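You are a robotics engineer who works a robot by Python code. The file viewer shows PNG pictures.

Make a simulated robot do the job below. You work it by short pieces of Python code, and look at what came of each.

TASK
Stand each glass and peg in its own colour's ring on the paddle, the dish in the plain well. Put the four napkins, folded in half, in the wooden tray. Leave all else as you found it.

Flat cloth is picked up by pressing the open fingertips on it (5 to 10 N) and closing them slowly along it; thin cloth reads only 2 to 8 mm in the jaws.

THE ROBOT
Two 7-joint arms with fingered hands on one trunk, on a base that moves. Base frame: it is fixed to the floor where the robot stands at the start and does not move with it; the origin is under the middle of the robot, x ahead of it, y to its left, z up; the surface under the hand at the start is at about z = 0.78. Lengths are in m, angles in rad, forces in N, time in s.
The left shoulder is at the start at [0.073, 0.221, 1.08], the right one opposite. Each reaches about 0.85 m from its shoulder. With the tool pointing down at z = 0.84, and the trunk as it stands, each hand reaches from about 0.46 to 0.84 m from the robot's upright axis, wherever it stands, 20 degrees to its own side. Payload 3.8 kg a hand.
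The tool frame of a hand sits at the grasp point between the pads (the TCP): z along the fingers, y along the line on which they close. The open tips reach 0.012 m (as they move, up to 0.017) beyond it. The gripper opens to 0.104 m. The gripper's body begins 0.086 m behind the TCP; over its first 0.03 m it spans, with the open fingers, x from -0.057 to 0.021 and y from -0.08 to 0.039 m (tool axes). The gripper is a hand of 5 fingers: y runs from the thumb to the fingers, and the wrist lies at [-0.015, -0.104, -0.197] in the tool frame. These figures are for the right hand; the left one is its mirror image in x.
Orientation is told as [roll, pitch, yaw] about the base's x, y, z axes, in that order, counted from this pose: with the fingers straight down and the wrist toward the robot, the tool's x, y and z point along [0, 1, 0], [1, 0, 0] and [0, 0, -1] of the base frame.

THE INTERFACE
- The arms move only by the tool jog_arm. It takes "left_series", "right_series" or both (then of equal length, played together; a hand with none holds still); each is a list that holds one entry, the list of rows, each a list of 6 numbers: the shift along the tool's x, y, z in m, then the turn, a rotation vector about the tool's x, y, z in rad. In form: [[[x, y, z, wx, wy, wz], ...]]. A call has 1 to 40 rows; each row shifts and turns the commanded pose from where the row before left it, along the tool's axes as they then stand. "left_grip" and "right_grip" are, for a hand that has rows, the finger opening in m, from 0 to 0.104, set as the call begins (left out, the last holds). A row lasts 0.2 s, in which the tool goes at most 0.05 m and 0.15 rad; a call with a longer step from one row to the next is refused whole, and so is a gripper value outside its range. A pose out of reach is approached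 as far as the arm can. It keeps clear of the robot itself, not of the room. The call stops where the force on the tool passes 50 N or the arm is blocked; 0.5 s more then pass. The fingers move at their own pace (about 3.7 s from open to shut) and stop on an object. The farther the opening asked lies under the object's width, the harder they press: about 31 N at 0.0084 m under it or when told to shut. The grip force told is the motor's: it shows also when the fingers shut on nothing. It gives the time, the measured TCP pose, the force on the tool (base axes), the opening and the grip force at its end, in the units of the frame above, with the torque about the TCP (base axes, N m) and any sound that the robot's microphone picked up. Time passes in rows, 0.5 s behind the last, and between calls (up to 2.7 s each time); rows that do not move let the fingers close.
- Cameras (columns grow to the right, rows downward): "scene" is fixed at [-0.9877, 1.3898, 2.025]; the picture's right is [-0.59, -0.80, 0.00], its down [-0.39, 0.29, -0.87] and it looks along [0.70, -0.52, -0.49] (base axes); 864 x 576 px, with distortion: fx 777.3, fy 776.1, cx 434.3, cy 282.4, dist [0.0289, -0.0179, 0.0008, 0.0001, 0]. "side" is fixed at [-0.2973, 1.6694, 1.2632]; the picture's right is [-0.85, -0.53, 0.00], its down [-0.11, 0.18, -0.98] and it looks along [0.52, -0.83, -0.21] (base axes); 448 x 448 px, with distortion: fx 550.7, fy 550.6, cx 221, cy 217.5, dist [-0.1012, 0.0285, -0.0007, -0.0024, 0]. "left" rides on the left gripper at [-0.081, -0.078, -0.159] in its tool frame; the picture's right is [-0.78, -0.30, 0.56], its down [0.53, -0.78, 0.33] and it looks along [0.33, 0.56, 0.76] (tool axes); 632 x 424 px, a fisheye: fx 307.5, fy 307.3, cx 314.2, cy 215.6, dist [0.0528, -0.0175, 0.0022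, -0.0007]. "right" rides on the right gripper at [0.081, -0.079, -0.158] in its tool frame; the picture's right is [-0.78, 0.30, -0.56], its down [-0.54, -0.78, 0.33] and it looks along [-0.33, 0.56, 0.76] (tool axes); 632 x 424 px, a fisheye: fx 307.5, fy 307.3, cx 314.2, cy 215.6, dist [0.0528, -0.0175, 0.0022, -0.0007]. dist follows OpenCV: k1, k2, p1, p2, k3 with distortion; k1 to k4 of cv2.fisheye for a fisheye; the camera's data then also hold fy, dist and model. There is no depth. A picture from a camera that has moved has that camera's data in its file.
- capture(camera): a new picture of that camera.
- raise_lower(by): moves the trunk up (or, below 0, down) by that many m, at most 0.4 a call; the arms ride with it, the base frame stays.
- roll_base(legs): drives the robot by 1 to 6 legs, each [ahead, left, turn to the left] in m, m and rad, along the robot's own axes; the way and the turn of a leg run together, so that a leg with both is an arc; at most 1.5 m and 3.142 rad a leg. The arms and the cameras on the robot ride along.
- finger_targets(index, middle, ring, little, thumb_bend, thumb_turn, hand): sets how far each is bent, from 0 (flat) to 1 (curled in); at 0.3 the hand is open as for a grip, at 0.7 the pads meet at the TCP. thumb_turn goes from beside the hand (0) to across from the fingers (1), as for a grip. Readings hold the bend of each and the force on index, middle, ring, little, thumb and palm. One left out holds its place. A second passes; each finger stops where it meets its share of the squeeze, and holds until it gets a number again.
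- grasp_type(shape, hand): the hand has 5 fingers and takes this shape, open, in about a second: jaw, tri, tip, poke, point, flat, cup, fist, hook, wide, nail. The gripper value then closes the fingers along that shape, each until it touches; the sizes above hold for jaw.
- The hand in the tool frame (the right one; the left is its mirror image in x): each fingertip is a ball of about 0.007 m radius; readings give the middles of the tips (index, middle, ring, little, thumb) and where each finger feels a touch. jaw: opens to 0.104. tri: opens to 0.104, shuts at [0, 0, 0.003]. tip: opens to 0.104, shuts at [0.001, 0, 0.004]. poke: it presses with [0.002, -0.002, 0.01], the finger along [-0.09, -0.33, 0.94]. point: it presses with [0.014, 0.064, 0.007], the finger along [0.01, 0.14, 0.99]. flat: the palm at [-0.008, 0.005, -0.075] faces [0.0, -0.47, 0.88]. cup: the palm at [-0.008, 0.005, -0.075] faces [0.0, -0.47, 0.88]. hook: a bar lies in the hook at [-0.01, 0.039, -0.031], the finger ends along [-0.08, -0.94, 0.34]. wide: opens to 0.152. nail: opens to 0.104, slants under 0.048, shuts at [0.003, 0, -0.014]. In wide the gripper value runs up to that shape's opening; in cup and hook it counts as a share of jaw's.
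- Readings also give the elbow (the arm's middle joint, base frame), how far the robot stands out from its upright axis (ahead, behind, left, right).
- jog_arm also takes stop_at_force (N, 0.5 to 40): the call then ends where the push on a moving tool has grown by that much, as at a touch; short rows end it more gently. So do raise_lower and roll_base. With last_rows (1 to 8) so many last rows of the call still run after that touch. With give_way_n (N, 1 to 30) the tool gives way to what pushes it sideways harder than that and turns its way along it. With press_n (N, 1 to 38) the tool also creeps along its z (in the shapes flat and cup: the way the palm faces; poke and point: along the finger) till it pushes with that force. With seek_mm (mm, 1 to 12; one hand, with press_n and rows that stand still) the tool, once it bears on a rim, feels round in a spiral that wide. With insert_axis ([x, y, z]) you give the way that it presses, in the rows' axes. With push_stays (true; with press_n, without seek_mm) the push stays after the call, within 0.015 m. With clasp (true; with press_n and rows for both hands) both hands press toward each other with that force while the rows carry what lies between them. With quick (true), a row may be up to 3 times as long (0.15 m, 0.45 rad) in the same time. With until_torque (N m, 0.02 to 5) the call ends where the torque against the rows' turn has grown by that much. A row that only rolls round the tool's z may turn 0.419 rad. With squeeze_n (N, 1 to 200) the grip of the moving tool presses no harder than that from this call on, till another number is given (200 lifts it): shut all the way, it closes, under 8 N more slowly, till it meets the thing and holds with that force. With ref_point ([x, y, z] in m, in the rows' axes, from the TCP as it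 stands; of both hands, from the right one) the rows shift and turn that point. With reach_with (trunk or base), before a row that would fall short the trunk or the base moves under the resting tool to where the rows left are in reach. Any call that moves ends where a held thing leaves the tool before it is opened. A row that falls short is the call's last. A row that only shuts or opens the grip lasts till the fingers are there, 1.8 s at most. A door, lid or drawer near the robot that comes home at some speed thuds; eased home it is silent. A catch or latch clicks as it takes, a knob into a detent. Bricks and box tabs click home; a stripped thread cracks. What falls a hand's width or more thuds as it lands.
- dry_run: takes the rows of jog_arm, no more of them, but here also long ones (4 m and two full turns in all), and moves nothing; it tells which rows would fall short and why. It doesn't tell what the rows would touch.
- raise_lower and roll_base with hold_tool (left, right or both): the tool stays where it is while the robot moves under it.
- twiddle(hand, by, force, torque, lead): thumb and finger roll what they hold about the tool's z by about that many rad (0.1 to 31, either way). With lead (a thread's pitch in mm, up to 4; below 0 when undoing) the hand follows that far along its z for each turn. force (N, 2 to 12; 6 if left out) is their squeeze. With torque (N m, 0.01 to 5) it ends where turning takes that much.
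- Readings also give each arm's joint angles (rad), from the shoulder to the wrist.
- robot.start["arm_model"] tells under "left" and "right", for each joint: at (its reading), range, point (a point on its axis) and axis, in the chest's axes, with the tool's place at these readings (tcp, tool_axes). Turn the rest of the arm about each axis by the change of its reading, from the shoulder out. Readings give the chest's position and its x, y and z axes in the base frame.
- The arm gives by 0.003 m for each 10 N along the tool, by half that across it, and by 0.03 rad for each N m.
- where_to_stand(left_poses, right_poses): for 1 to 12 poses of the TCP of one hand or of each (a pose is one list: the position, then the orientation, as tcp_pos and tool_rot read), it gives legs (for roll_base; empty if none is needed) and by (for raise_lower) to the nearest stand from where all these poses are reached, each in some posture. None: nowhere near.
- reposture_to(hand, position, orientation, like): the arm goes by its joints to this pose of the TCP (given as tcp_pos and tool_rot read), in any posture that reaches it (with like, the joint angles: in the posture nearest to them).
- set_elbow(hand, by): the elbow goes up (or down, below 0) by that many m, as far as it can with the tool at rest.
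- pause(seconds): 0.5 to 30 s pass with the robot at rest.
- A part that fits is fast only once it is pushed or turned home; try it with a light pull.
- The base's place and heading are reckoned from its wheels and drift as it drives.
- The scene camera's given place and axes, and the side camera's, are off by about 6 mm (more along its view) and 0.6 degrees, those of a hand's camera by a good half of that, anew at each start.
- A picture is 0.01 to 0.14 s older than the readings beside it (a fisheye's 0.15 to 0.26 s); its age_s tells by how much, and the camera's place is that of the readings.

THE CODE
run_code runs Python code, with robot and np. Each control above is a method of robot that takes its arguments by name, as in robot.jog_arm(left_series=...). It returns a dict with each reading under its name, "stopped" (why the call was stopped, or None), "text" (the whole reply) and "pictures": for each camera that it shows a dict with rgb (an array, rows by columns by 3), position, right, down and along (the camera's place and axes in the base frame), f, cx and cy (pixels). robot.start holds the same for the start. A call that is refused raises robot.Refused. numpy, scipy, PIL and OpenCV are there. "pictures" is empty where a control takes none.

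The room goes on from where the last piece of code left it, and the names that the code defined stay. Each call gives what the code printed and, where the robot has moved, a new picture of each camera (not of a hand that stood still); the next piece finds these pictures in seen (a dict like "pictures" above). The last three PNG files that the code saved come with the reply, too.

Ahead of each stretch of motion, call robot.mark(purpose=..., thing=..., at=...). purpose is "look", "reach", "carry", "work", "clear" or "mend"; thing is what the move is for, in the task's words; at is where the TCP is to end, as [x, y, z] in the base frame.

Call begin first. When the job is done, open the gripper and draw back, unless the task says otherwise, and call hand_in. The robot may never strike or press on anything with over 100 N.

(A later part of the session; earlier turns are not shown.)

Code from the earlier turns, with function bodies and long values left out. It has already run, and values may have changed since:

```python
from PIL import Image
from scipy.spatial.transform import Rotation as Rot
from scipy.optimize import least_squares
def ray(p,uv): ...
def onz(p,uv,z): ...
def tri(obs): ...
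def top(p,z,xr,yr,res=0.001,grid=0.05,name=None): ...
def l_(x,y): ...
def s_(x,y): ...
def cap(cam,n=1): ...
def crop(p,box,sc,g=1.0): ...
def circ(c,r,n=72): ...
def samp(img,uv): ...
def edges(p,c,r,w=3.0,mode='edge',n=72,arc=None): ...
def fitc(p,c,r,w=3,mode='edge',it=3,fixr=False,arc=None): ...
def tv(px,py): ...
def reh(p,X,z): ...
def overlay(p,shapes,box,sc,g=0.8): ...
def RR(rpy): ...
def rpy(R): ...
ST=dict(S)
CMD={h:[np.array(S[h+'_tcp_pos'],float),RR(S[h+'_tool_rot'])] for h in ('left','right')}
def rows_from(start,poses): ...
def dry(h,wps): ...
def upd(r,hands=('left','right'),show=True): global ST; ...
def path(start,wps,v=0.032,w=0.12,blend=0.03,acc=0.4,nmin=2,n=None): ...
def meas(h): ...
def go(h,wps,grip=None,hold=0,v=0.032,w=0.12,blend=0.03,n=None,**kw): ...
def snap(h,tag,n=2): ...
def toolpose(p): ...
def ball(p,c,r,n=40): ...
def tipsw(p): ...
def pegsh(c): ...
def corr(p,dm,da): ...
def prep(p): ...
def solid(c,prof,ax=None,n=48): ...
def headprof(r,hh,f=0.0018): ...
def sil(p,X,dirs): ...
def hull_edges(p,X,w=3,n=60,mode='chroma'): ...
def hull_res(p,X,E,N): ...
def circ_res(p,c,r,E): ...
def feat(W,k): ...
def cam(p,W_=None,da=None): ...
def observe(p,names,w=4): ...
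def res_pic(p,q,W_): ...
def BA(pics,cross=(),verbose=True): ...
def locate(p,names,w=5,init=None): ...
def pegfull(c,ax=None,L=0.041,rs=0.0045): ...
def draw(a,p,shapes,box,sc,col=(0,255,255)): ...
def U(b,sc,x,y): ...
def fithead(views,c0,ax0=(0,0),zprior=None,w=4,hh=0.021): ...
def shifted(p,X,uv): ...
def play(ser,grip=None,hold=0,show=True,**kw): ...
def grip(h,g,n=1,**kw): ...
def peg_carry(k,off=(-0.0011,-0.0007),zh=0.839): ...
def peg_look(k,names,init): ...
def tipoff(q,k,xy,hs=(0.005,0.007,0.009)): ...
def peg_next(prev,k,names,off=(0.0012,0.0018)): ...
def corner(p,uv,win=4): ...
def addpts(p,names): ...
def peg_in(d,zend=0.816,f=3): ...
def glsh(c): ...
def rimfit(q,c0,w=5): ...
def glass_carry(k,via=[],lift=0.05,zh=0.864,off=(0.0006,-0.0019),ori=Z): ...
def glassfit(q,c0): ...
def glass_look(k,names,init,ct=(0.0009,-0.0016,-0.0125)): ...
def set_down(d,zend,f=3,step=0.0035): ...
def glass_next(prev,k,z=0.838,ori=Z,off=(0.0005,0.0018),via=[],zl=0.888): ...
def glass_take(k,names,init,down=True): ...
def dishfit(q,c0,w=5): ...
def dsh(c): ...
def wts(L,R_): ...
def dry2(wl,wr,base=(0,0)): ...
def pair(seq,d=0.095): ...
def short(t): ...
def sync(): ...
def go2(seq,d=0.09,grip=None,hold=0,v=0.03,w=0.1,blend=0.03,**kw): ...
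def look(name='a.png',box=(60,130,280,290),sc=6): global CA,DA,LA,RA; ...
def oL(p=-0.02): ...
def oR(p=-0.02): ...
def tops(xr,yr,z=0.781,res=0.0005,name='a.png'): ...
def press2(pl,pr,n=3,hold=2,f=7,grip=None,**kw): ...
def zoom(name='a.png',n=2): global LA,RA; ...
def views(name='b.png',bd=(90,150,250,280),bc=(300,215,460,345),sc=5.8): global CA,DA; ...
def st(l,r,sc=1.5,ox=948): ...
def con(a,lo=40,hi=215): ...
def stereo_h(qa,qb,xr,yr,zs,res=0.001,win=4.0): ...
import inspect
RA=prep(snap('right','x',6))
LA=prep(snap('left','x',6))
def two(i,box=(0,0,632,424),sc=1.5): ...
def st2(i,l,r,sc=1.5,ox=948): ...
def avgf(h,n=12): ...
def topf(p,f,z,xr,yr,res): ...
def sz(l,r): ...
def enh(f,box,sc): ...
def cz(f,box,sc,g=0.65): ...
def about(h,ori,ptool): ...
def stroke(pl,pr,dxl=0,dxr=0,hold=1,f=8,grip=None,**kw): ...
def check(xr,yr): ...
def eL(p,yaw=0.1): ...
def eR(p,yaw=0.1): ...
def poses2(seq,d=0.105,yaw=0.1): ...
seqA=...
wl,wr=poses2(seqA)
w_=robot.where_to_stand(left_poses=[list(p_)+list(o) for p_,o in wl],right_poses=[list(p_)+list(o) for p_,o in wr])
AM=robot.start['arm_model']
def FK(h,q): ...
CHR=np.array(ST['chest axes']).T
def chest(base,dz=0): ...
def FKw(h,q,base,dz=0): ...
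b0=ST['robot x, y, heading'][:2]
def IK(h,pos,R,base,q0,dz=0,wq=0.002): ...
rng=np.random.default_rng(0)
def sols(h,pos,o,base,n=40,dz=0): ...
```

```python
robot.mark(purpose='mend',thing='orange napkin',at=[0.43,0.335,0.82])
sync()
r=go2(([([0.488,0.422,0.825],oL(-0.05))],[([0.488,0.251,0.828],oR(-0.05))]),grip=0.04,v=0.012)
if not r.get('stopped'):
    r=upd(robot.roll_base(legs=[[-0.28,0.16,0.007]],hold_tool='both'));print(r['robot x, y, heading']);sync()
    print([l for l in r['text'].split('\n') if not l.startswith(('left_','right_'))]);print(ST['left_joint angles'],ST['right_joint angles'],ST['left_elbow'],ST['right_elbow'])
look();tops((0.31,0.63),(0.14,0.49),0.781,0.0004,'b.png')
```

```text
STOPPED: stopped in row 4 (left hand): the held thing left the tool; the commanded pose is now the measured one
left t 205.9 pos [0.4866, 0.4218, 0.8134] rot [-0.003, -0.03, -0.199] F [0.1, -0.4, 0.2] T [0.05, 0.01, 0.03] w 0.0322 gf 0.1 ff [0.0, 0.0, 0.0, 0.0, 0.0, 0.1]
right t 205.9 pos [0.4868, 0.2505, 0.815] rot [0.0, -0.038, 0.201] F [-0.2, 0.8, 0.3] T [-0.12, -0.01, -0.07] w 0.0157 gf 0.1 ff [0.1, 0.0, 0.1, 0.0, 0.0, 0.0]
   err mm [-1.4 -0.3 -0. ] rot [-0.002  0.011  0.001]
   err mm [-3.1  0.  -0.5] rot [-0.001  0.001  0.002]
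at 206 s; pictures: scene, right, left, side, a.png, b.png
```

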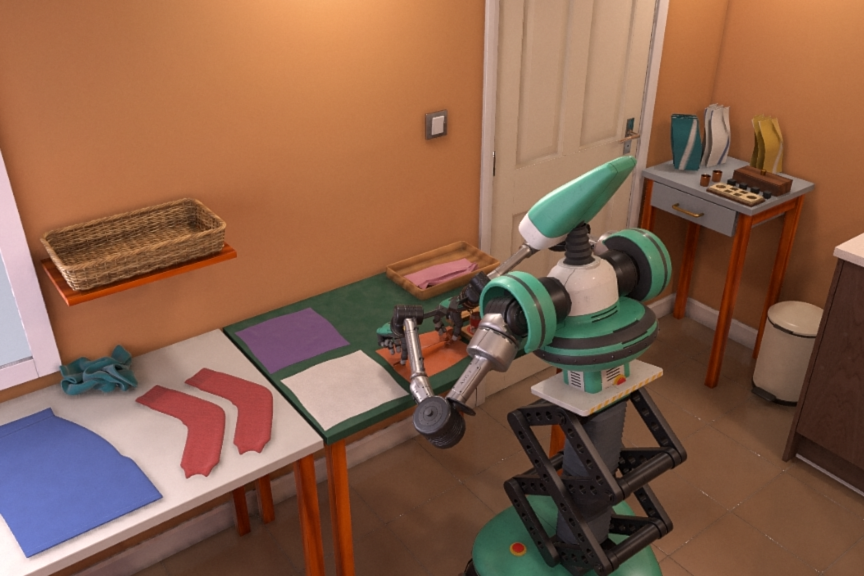

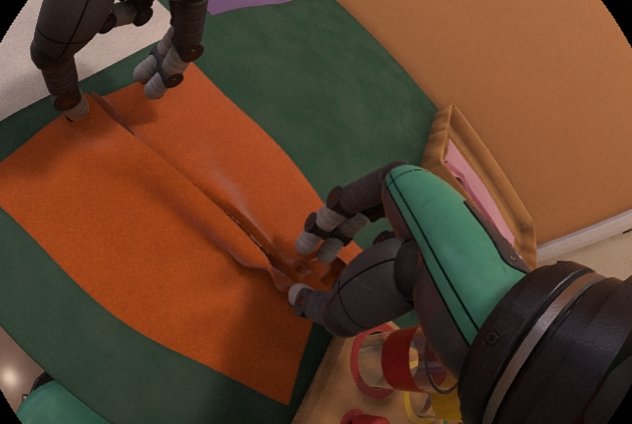

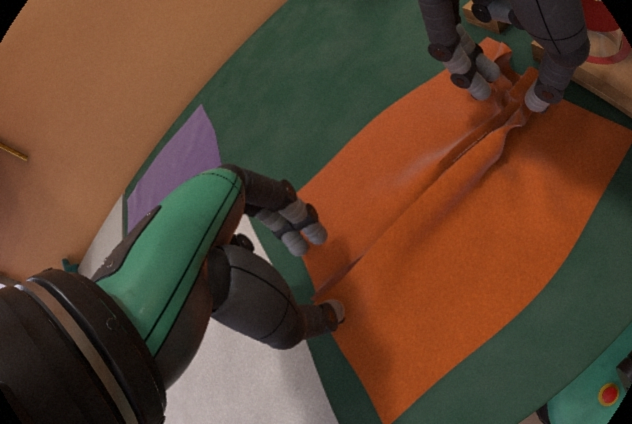

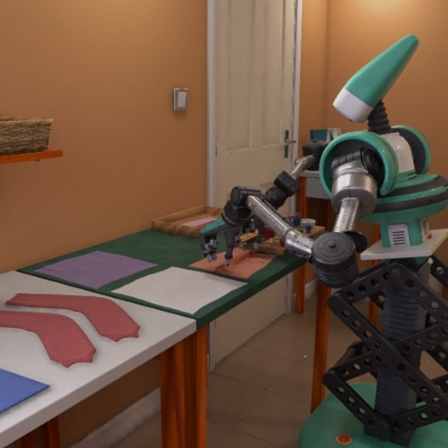

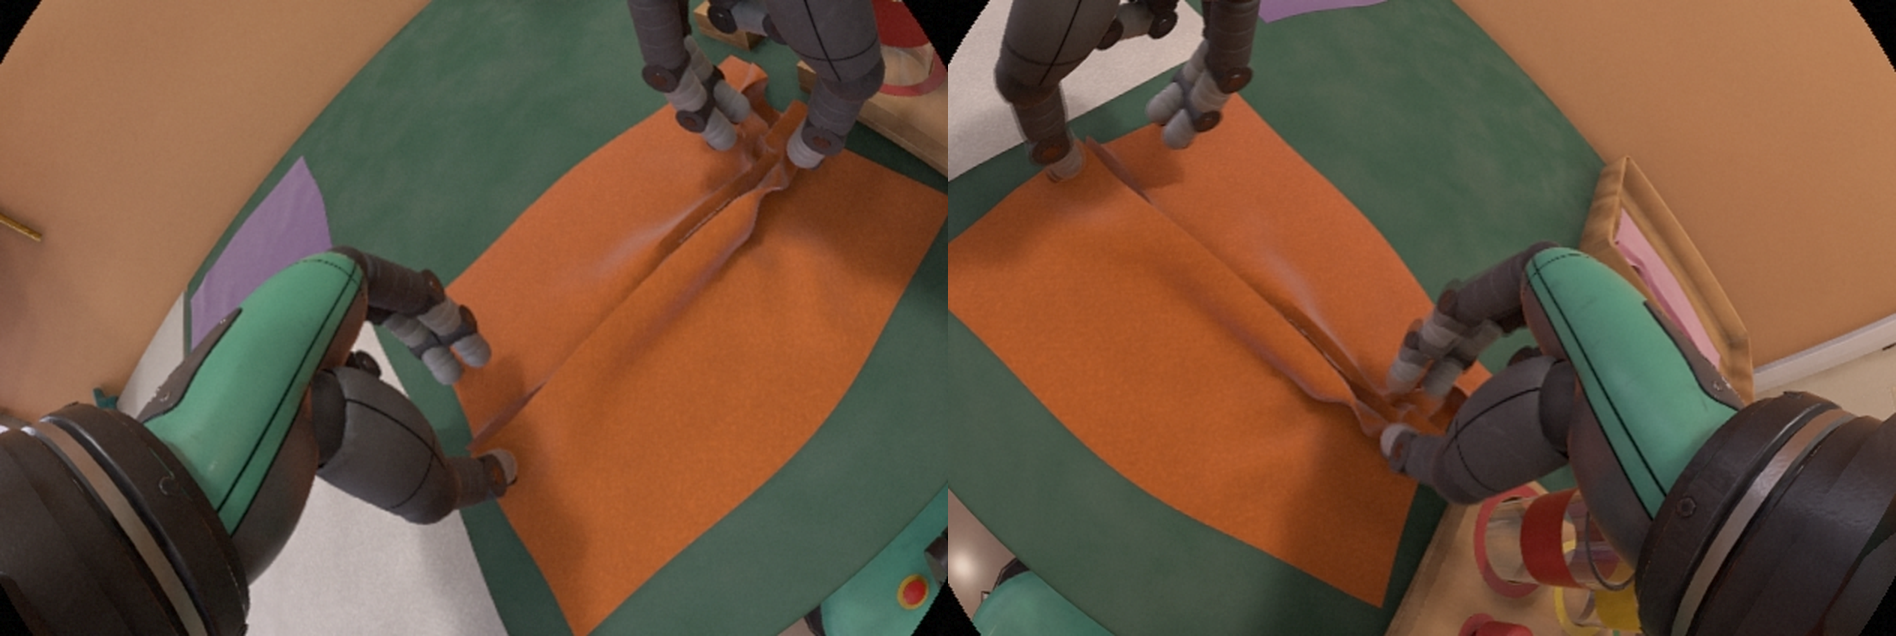

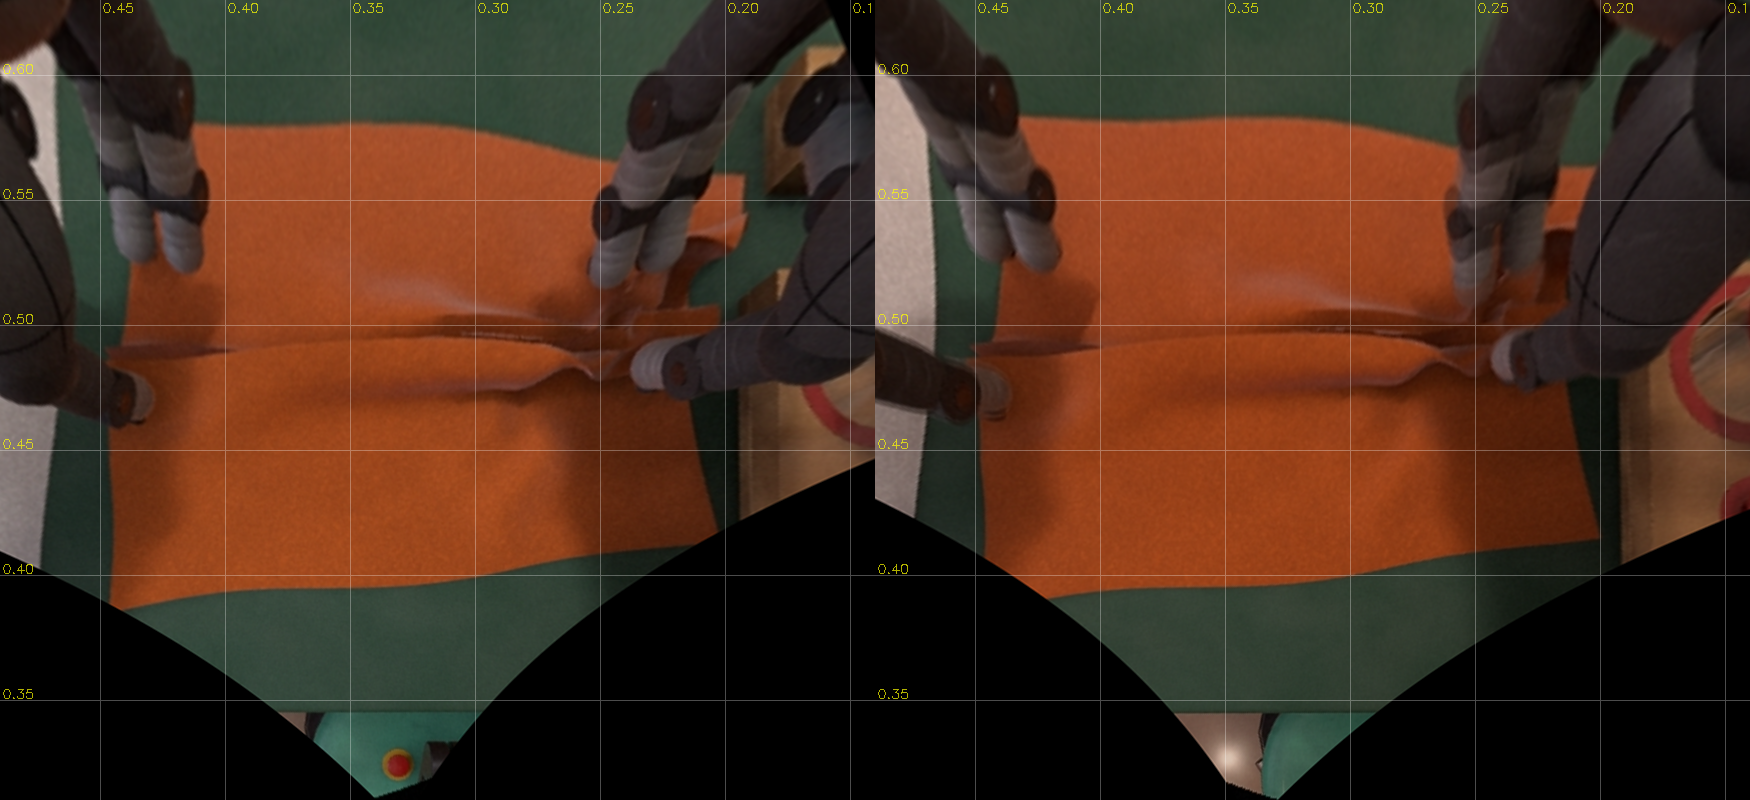

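```python
sync()
def margin(h,q):
    lo,hi=np.array(AM[h]['range']).T;m=np.minimum(q-lo,hi-q);return round(float(m.min()),2),int(m.argmin())+1
for b in ((-0.2,0.12),(-0.22,0.2),(-0.22,0.28)):
    print(b,[s for s in dry2(wl,wr,b).split(' | ') if s.startswith('left')])
    for h,y,o,q0 in (('left',0.43,eL(-1.0),[0.3,0.7,-0.8,2,-1.2,-0.8,1.7]),('right',0.22,eR(-1.0),[0.9,0.6,-1.4,1.9,-1.0,-1.0,1.8])):
        q,e=IK(h,np.array([0.336,y,0.785]),RR(o),b,np.array(q0));print('  ',h,np.round(q,2),round(e,4),margin(h,q),np.round(FKw(h,q,b)[2][3],2))
```

```text
(-0.2, 0.12) []
   left [ 0.17  1.33 -0.72  1.99 -1.35 -0.84  2.46] 0.0 (0.53, 4) [-0.11  0.62  0.99]
   right [ 0.81  0.21 -1.44  1.64 -1.05 -1.28  1.63] 0.0 (0.61, 2) [ 0.04 -0.13  0.84]
(-0.22, 0.2) []
   left [ 0.2   1.03 -0.66  2.01 -1.26 -0.73  2.09] 0.0 (0.51, 4) [-0.13  0.66  0.91]
   right [ 0.83  0.45 -1.4   1.79 -1.01 -1.21  1.7 ] 0.0 (0.72, 4) [ 0.01 -0.12  0.86]
(-0.22, 0.28) []
   left [ 0.27  0.8  -0.75  2.01 -1.2  -0.76  1.81] 0.0 (0.5, 4) [-0.11  0.7   0.86]
   right [ 0.82  0.71 -1.39  1.93 -1.01 -1.15  1.8 ] 0.0 (0.58, 4) [-0.01 -0.11  0.88]
at 206 s; pictures: scene, side
```

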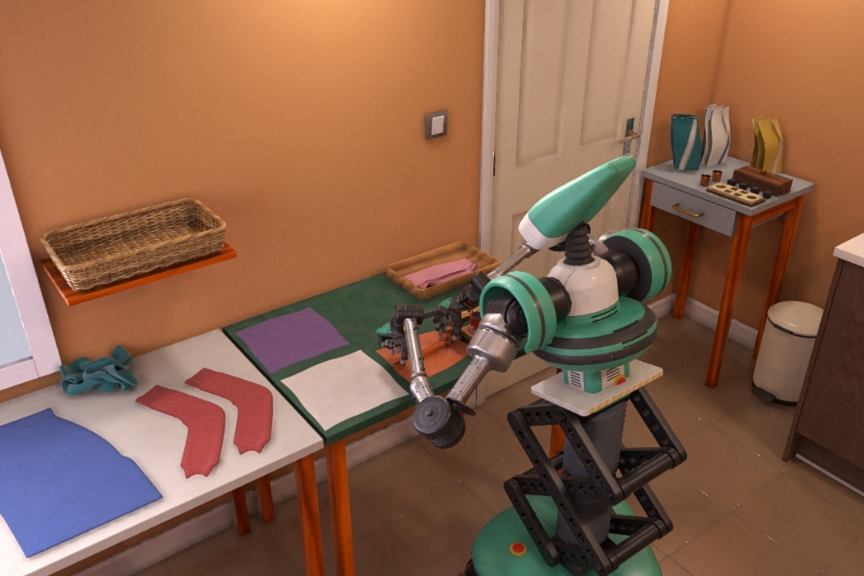

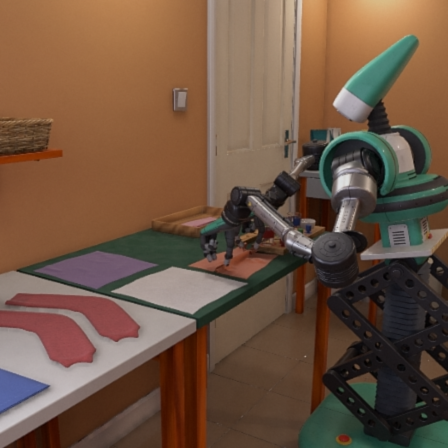

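```python
r=upd(robot.roll_base(legs=[[-0.265,0.0,0.0]],hold_tool='both'));print(r['robot x, y, heading']);sync()
print([l for l in r['text'].split('\n') if not l.startswith(('left_','right_'))]);print(ST['left_joint angles'],ST['right_joint angles'],ST['left_elbow'],ST['right_elbow'])
look();tops((0.31,0.63),(0.14,0.49),0.781,0.0004,'b.png')
```

```text
left t 212.3 pos [0.483, 0.4255, 0.8135] rot [-0.005, -0.028, -0.188] F [-0.4, -0.3, -0.1] T [0.03, -0.07, 0.05] w 0.0377 gf 0.0 ff [0.1, 0.0, 0.0, 0.0, 0.1, 0.0]
right t 212.3 pos [0.484, 0.2536, 0.8146] rot [-0.003, -0.037, 0.206] F [-0.1, 0.8, 0.6] T [-0.12, 0.01, -0.06] w 0.0406 gf 0.0 ff [0.0, 0.0, 0.1, 0.0, 0.0, 0.0]
[-0.2055, 0.1218, 0.0]
['t: 212.3', 'trunk travel left (down, up): [-0.165, 0.291]', 'robot x, y, heading: [-0.2055, 0.1218, 0.0]', 'stands out: [0.76, 0.39, 0.45, 0.35]', 'chest position: [-0.1723, 0.1217, 1.0885]', 'chest axes: [[0.9754, 0.0012, -0.2205], [-0.0013, 1.0, -0.0001], [0.2205, 0.0004, 0.9754]]']
[1.019, 0.613, -0.435, 1.299, 0.782, -1.21, -0.002] [1.689, -0.194, -1.66, 0.675, -2.087, 0.948, -2.281] [0.061, 0.5011, 0.9268] [0.1461, -0.014, 1.0481]
at 212 s; pictures: scene, right, left, side, a.png, b.png
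```

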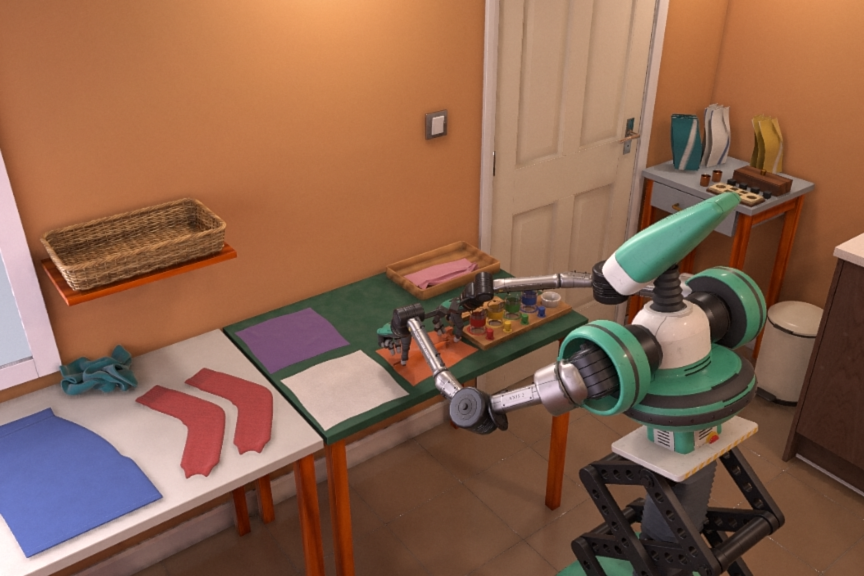

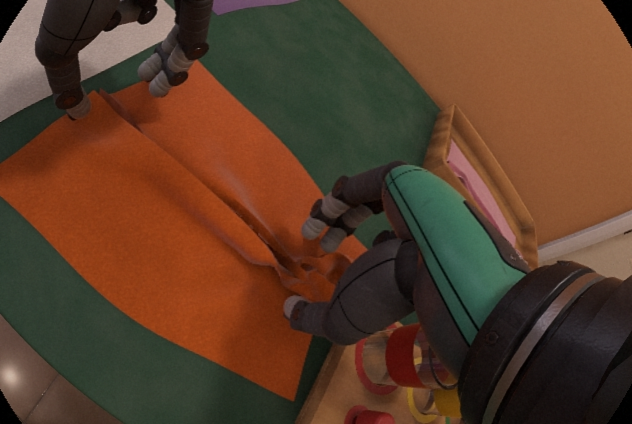

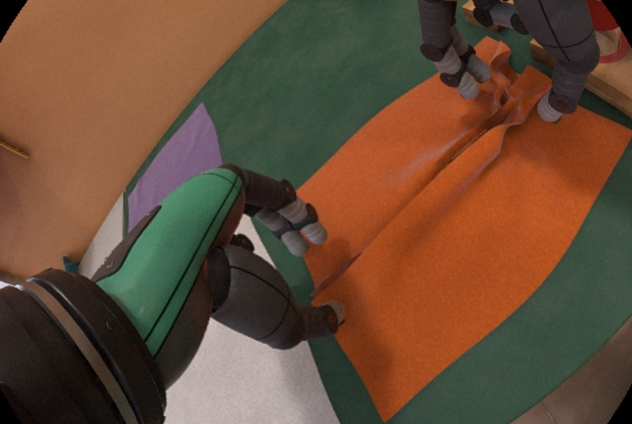

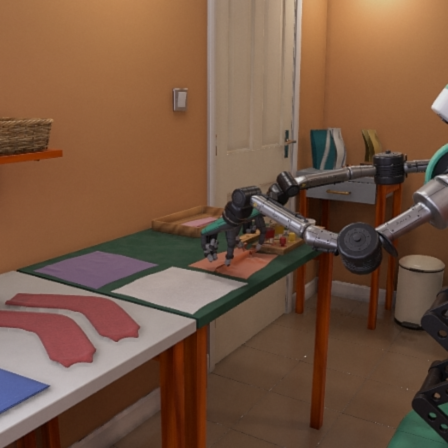

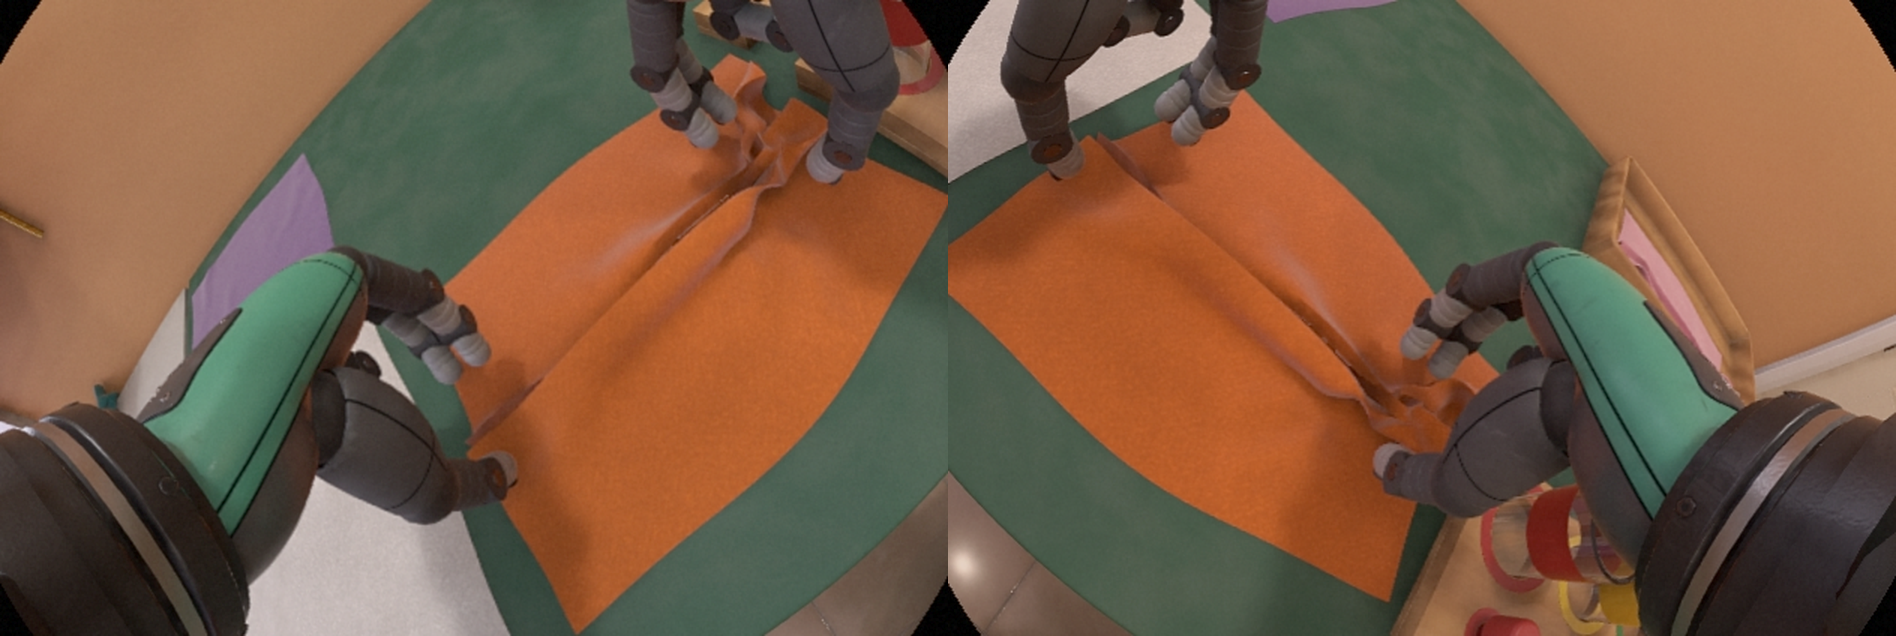

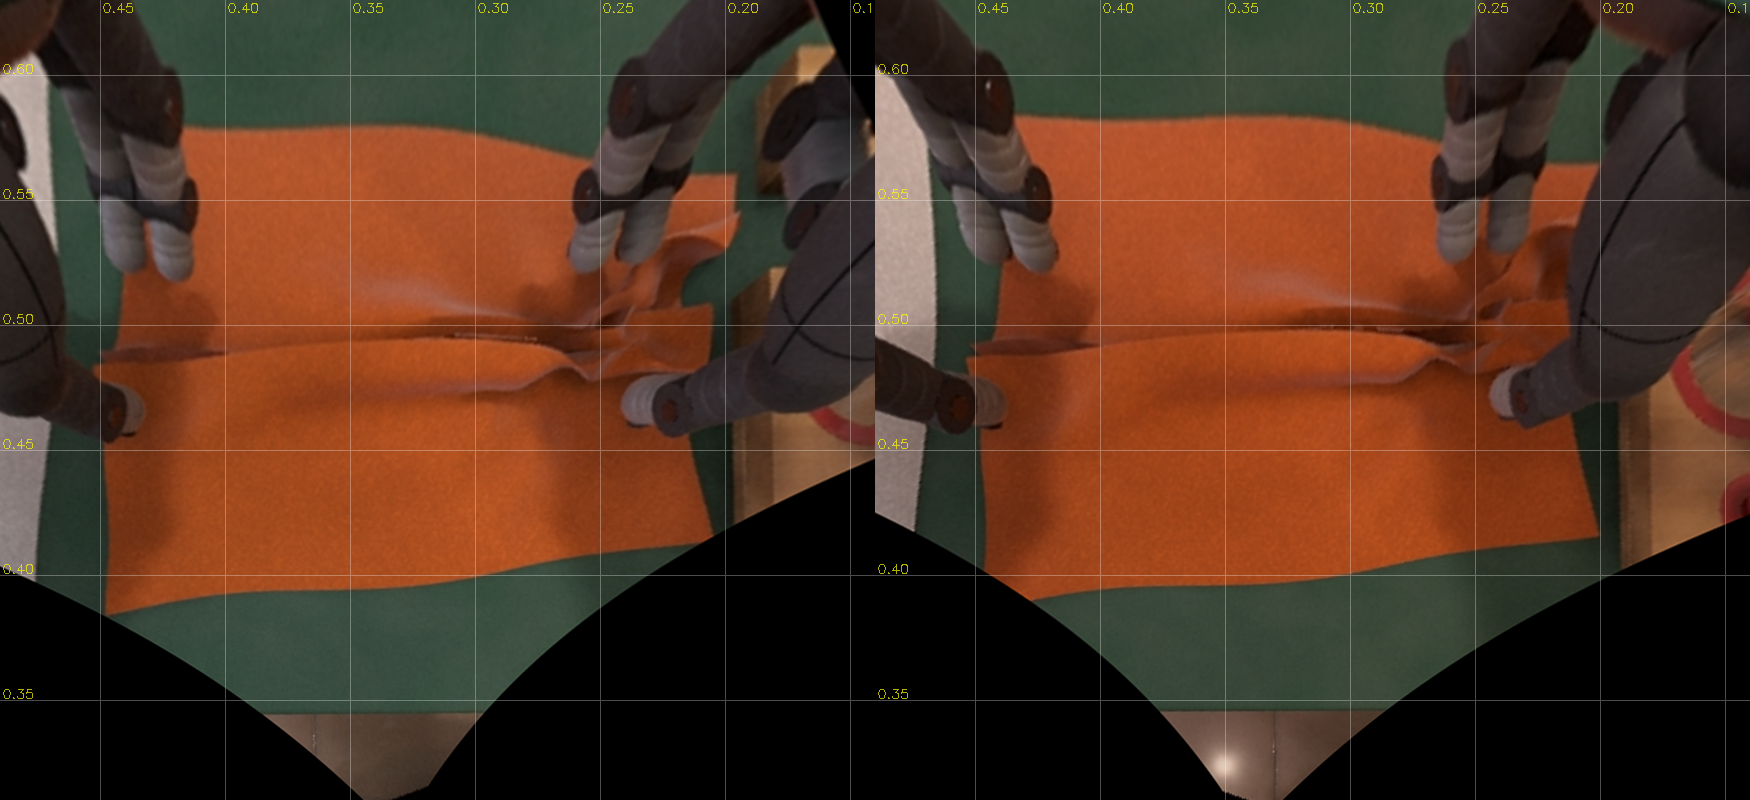

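```python
TH=np.array([0,-0.027,0.003])
def thp(p,o): return np.array(p,float)-RR(o)@TH
oL_,oR_=oL(-0.25),oR(-0.25)
wl=[(thp([0.424,0.428,0.812],oL_),oL_),(thp([0.416,0.428,0.7935],oL_),oL_)];wr=[(thp([0.443,0.245,0.812],oR_),oR_),(thp([0.439,0.244,0.7935],oR_),oR_)]
print(dry2(wl+[(thp([0.351,0.428,0.79],oL_),oL_)],wr+[(thp([0.351,0.244,0.79],oR_),oR_)],None))
robot.mark(purpose='work',thing='orange napkin',at=[0.378,0.335,0.80])
r=go2((wl,wr),v=0.02,blend=0.01)
if not r.get('stopped'):
    r=play({'left':[],'right':[]},hold=4,press_n=3,push_stays=True)
    ser={h:path(CMD[h],[(CMD[h][0]+[dx,0,0],CMD[h][1])],0.012,n=10) for h,dx in (('left',-0.065),('right',-0.088))}
    r=play(ser,None,1,press_n=3,push_stays=True)
look();tops((0.29,0.61),(0.14,0.49),0.779,0.0004,'b.png')
```

```text
every row is in reach
left t 213.7 pos [0.441, 0.4232, 0.8033] rot [0.0, -0.248, -0.197] F [-0.4, -0.2, 0.0] T [0.03, -0.06, 0.06] w 0.0377 gf 0.0 ff [0.0, 0.1, 0.1, 0.1, 0.1, 0.1]
right t 213.7 pos [0.4636, 0.2492, 0.8035] rot [-0.004, -0.253, 0.201] F [-0.2, 0.6, 0.3] T [-0.09, -0.01, -0.07] w 0.0406 gf 0.0 ff [0.0, 0.0, 0.0, 0.0, 0.0, 0.0]
   err mm [0.1 0.2 0.2] rot [0.    0.002 0.003]
   err mm [-0.3  0.2  0.4] rot [-0.003 -0.004  0.   ]
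left t 215.0 pos [0.4412, 0.4226, 0.8] rot [0.0, -0.246, -0.197] F [-1.1, 0.4, 2.9] T [0.05, 0.08, 0.02] w 0.0409 gf 0.0 ff [0.0, 0.0, 0.0, 0.0, 1.5, 0.1]
right t 215.0 pos [0.464, 0.2491, 0.8017] rot [-0.003, -0.25, 0.201] F [-0.5, 0.0, 4.3] T [-0.08, 0.18, -0.02] w 0.0391 gf 0.2 ff [0.1, 0.0, 0.0, 0.0, 0.8, 0.1]
   err mm [-0.7 -0.2  0.8] rot [0.001 0.004 0.003]
   err mm [-0.5 -0.1  0.8] rot [-0.003 -0.001  0.   ]
left t 217.7 pos [0.3796, 0.4219, 0.8007] rot [0.0, -0.251, -0.199] F [4.9, -0.7, 8.4] T [0.04, 0.11, 0.03] w 0.0426 gf 0.0 ff [0.1, 0.0, 0.1, 0.0, 1.8, 0.0]
right t 217.7 pos [0.3804, 0.2487, 0.8018] rot [0.0, -0.255, 0.197] F [6.2, 1.8, 9.8] T [-0.15, 0.11, -0.12] w 0.0435 gf 0.0 ff [0.0, 0.1, 0.1, 0.1, 2.0, 0.1]
   err mm [ 2.7 -0.8  1.6] rot [-0.    -0.001  0.001]
   err mm [ 3.7 -0.5  1.8] rot [ 0.001 -0.005 -0.003]
at 218 s; pictures: scene, right, left, side, a.png, b.png
```

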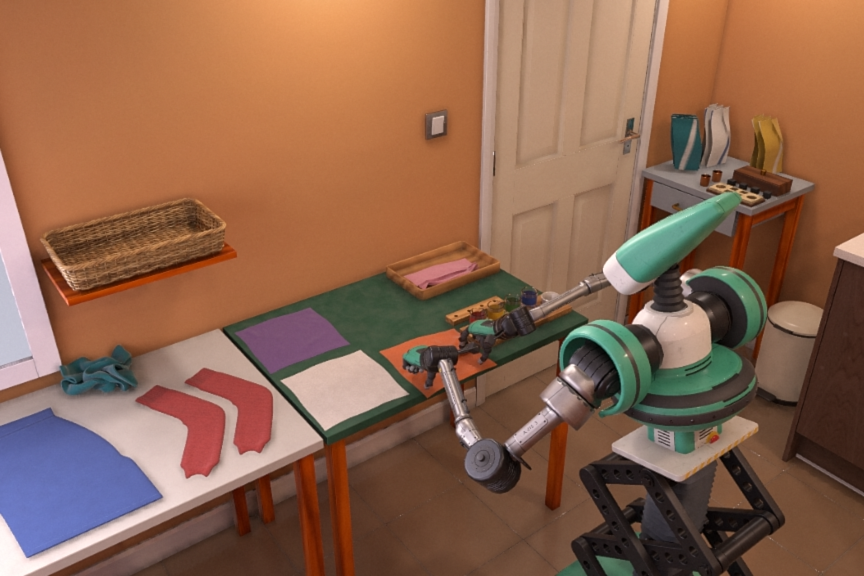

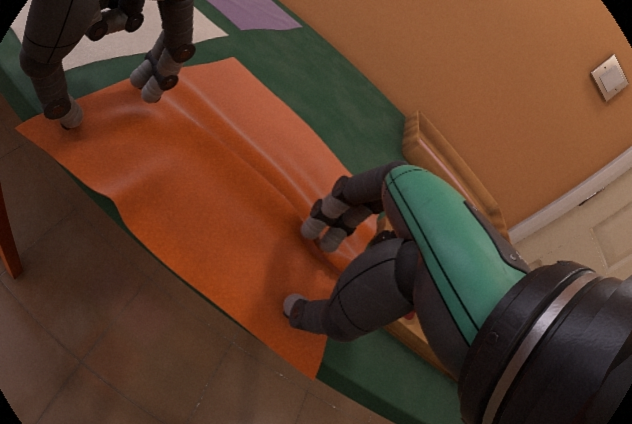

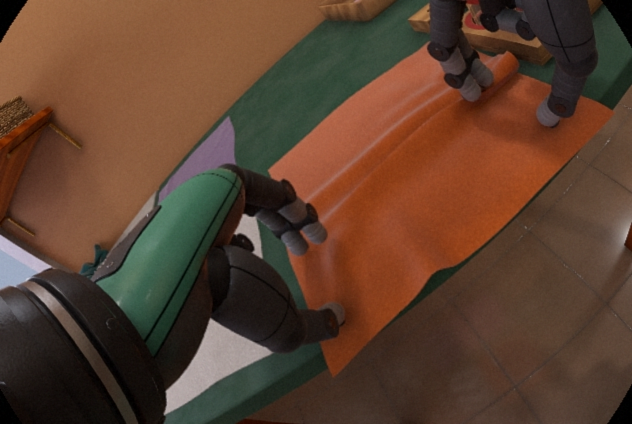

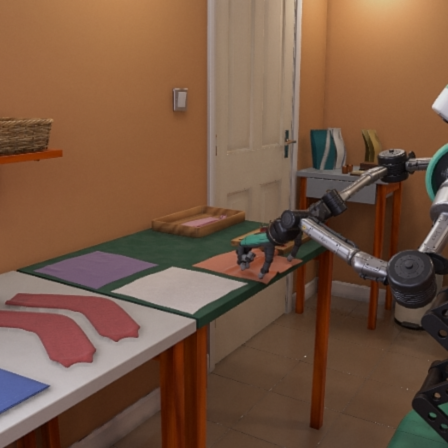

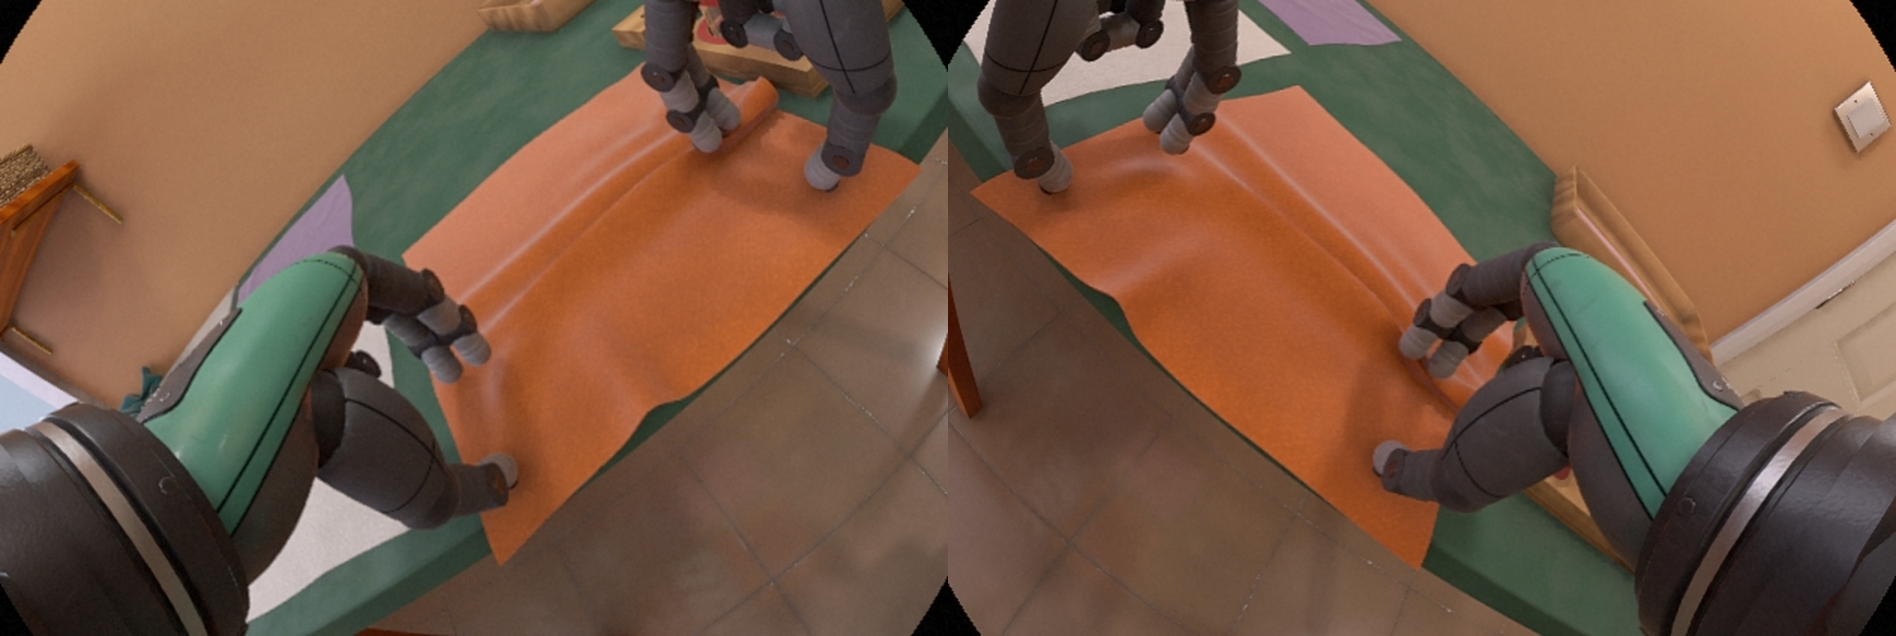

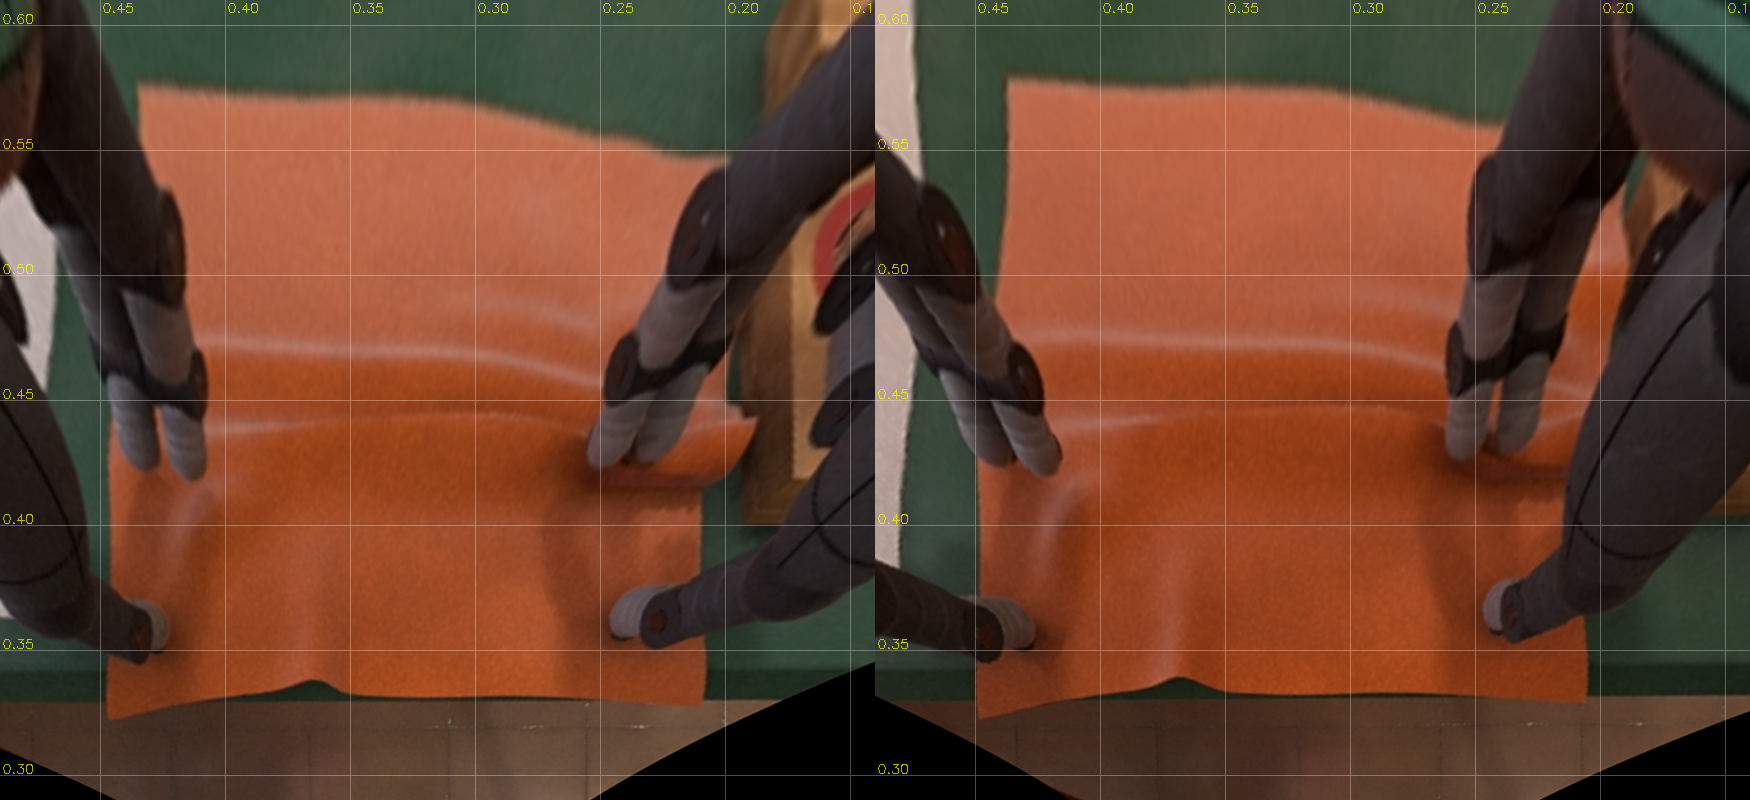

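```python
print(st((500,566),(970,189)),st((921,166),(1422,570)))
Image.fromarray(np.hstack([crop(LA,(260,290,420,424),6,0.7),crop(RA,(230,290,390,424),6,0.7)])).save('a.png')
for h in ('left','right'): print(h,ST[h+'_joint angles'],np.round(CMD[h][0]+CMD[h][1]@np.array(ST[h+'_fingertips'][4]),4))
b1=ST['robot x, y, heading'][:2]
qa=np.array(ST['right_joint angles'])
for pa,oa,pb,ob in (((0.30,0.22,0.86),eR(-0.4),(0.27,0.21,0.80),eR(-1.0)),((0.37,0.24,0.84),oR(-0.3),(0.27,0.21,0.80),eR(-1.0))):
    q1,e1=IK('right',np.array(pa),RR(oa),b1,qa)
    for qg in ([1.3,0.35,-1.8,1.8,-0.7,-1.3,1.8],[0.85,0.25,-1.45,1.7,-1.0,-1.2,1.7]):
        q2,e2=IK('right',np.array(pb),RR(ob),b1,np.array(qg))
        print(np.round(q1,2),round(e1,4),np.round(q2,2),round(e2,4))
        print(np.round([FKw('right',q1+(q2-q1)*t,b1)[0] for t in np.linspace(0,1,9)],3).T)
```

```text
(array([0.3192, 0.4427, 0.7867]), [array([-0.7, -1.1]), array([-0.9,  0.9])]) (array([0.3359, 0.1961, 0.7666]), [array([-0.8, -0.7]), array([-0.6,  0.9])])
left [0.398, 0.873, -0.166, 1.915, 0.756, -0.951, 0.213] [0.3498 0.4283 0.7899]
right [1.696, 0.119, -1.792, 1.515, -2.592, 1.15, -1.597] [0.3487 0.2451 0.7901]
[ 1.77  0.21 -1.78  1.95 -2.72  1.54 -1.37] 0.0 [ 1.13  0.25 -1.84  1.85 -0.81 -1.67  1.74] 0.0
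[[0.3   0.217 0.134 0.09  0.1   0.149 0.211 0.257 0.27 ]
 [0.22  0.295 0.354 0.392 0.405 0.391 0.351 0.29  0.21 ]
 [0.86  0.804 0.808 0.855 0.907 0.933 0.918 0.868 0.8  ]]
[ 1.77  0.21 -1.78  1.95 -2.72  1.54 -1.37] 0.0 [ 0.76  0.28 -1.5   1.85 -1.09 -1.41  1.55] 0.0
[[0.3   0.22  0.14  0.097 0.106 0.153 0.214 0.26  0.27 ]
 [0.22  0.297 0.36  0.398 0.408 0.389 0.346 0.284 0.21 ]
 [0.86  0.808 0.816 0.865 0.922 0.951 0.938 0.882 0.8  ]]
[ 1.75  0.17 -1.77  1.64 -2.6   1.22 -1.58] 0.0 [ 1.13  0.25 -1.84  1.85 -0.81 -1.67  1.74] 0.0
[[0.37  0.283 0.206 0.169 0.178 0.213 0.252 0.274 0.27 ]
 [0.24  0.321 0.379 0.407 0.404 0.378 0.334 0.277 0.21 ]
 [0.84  0.803 0.823 0.873 0.918 0.932 0.91  0.861 0.8  ]]
[ 1.75  0.17 -1.77  1.64 -2.6   1.22 -1.58] 0.0 [ 0.76  0.28 -1.5   1.85 -1.09 -1.41  1.55] 0.0
[[0.37  0.284 0.209 0.172 0.178 0.213 0.251 0.274 0.27 ]
 [0.24  0.322 0.381 0.409 0.405 0.376 0.329 0.272 0.21 ]
 [0.84  0.803 0.823 0.874 0.921 0.94  0.92  0.869 0.8  ]]
at 218 s; pictures: a.png
```

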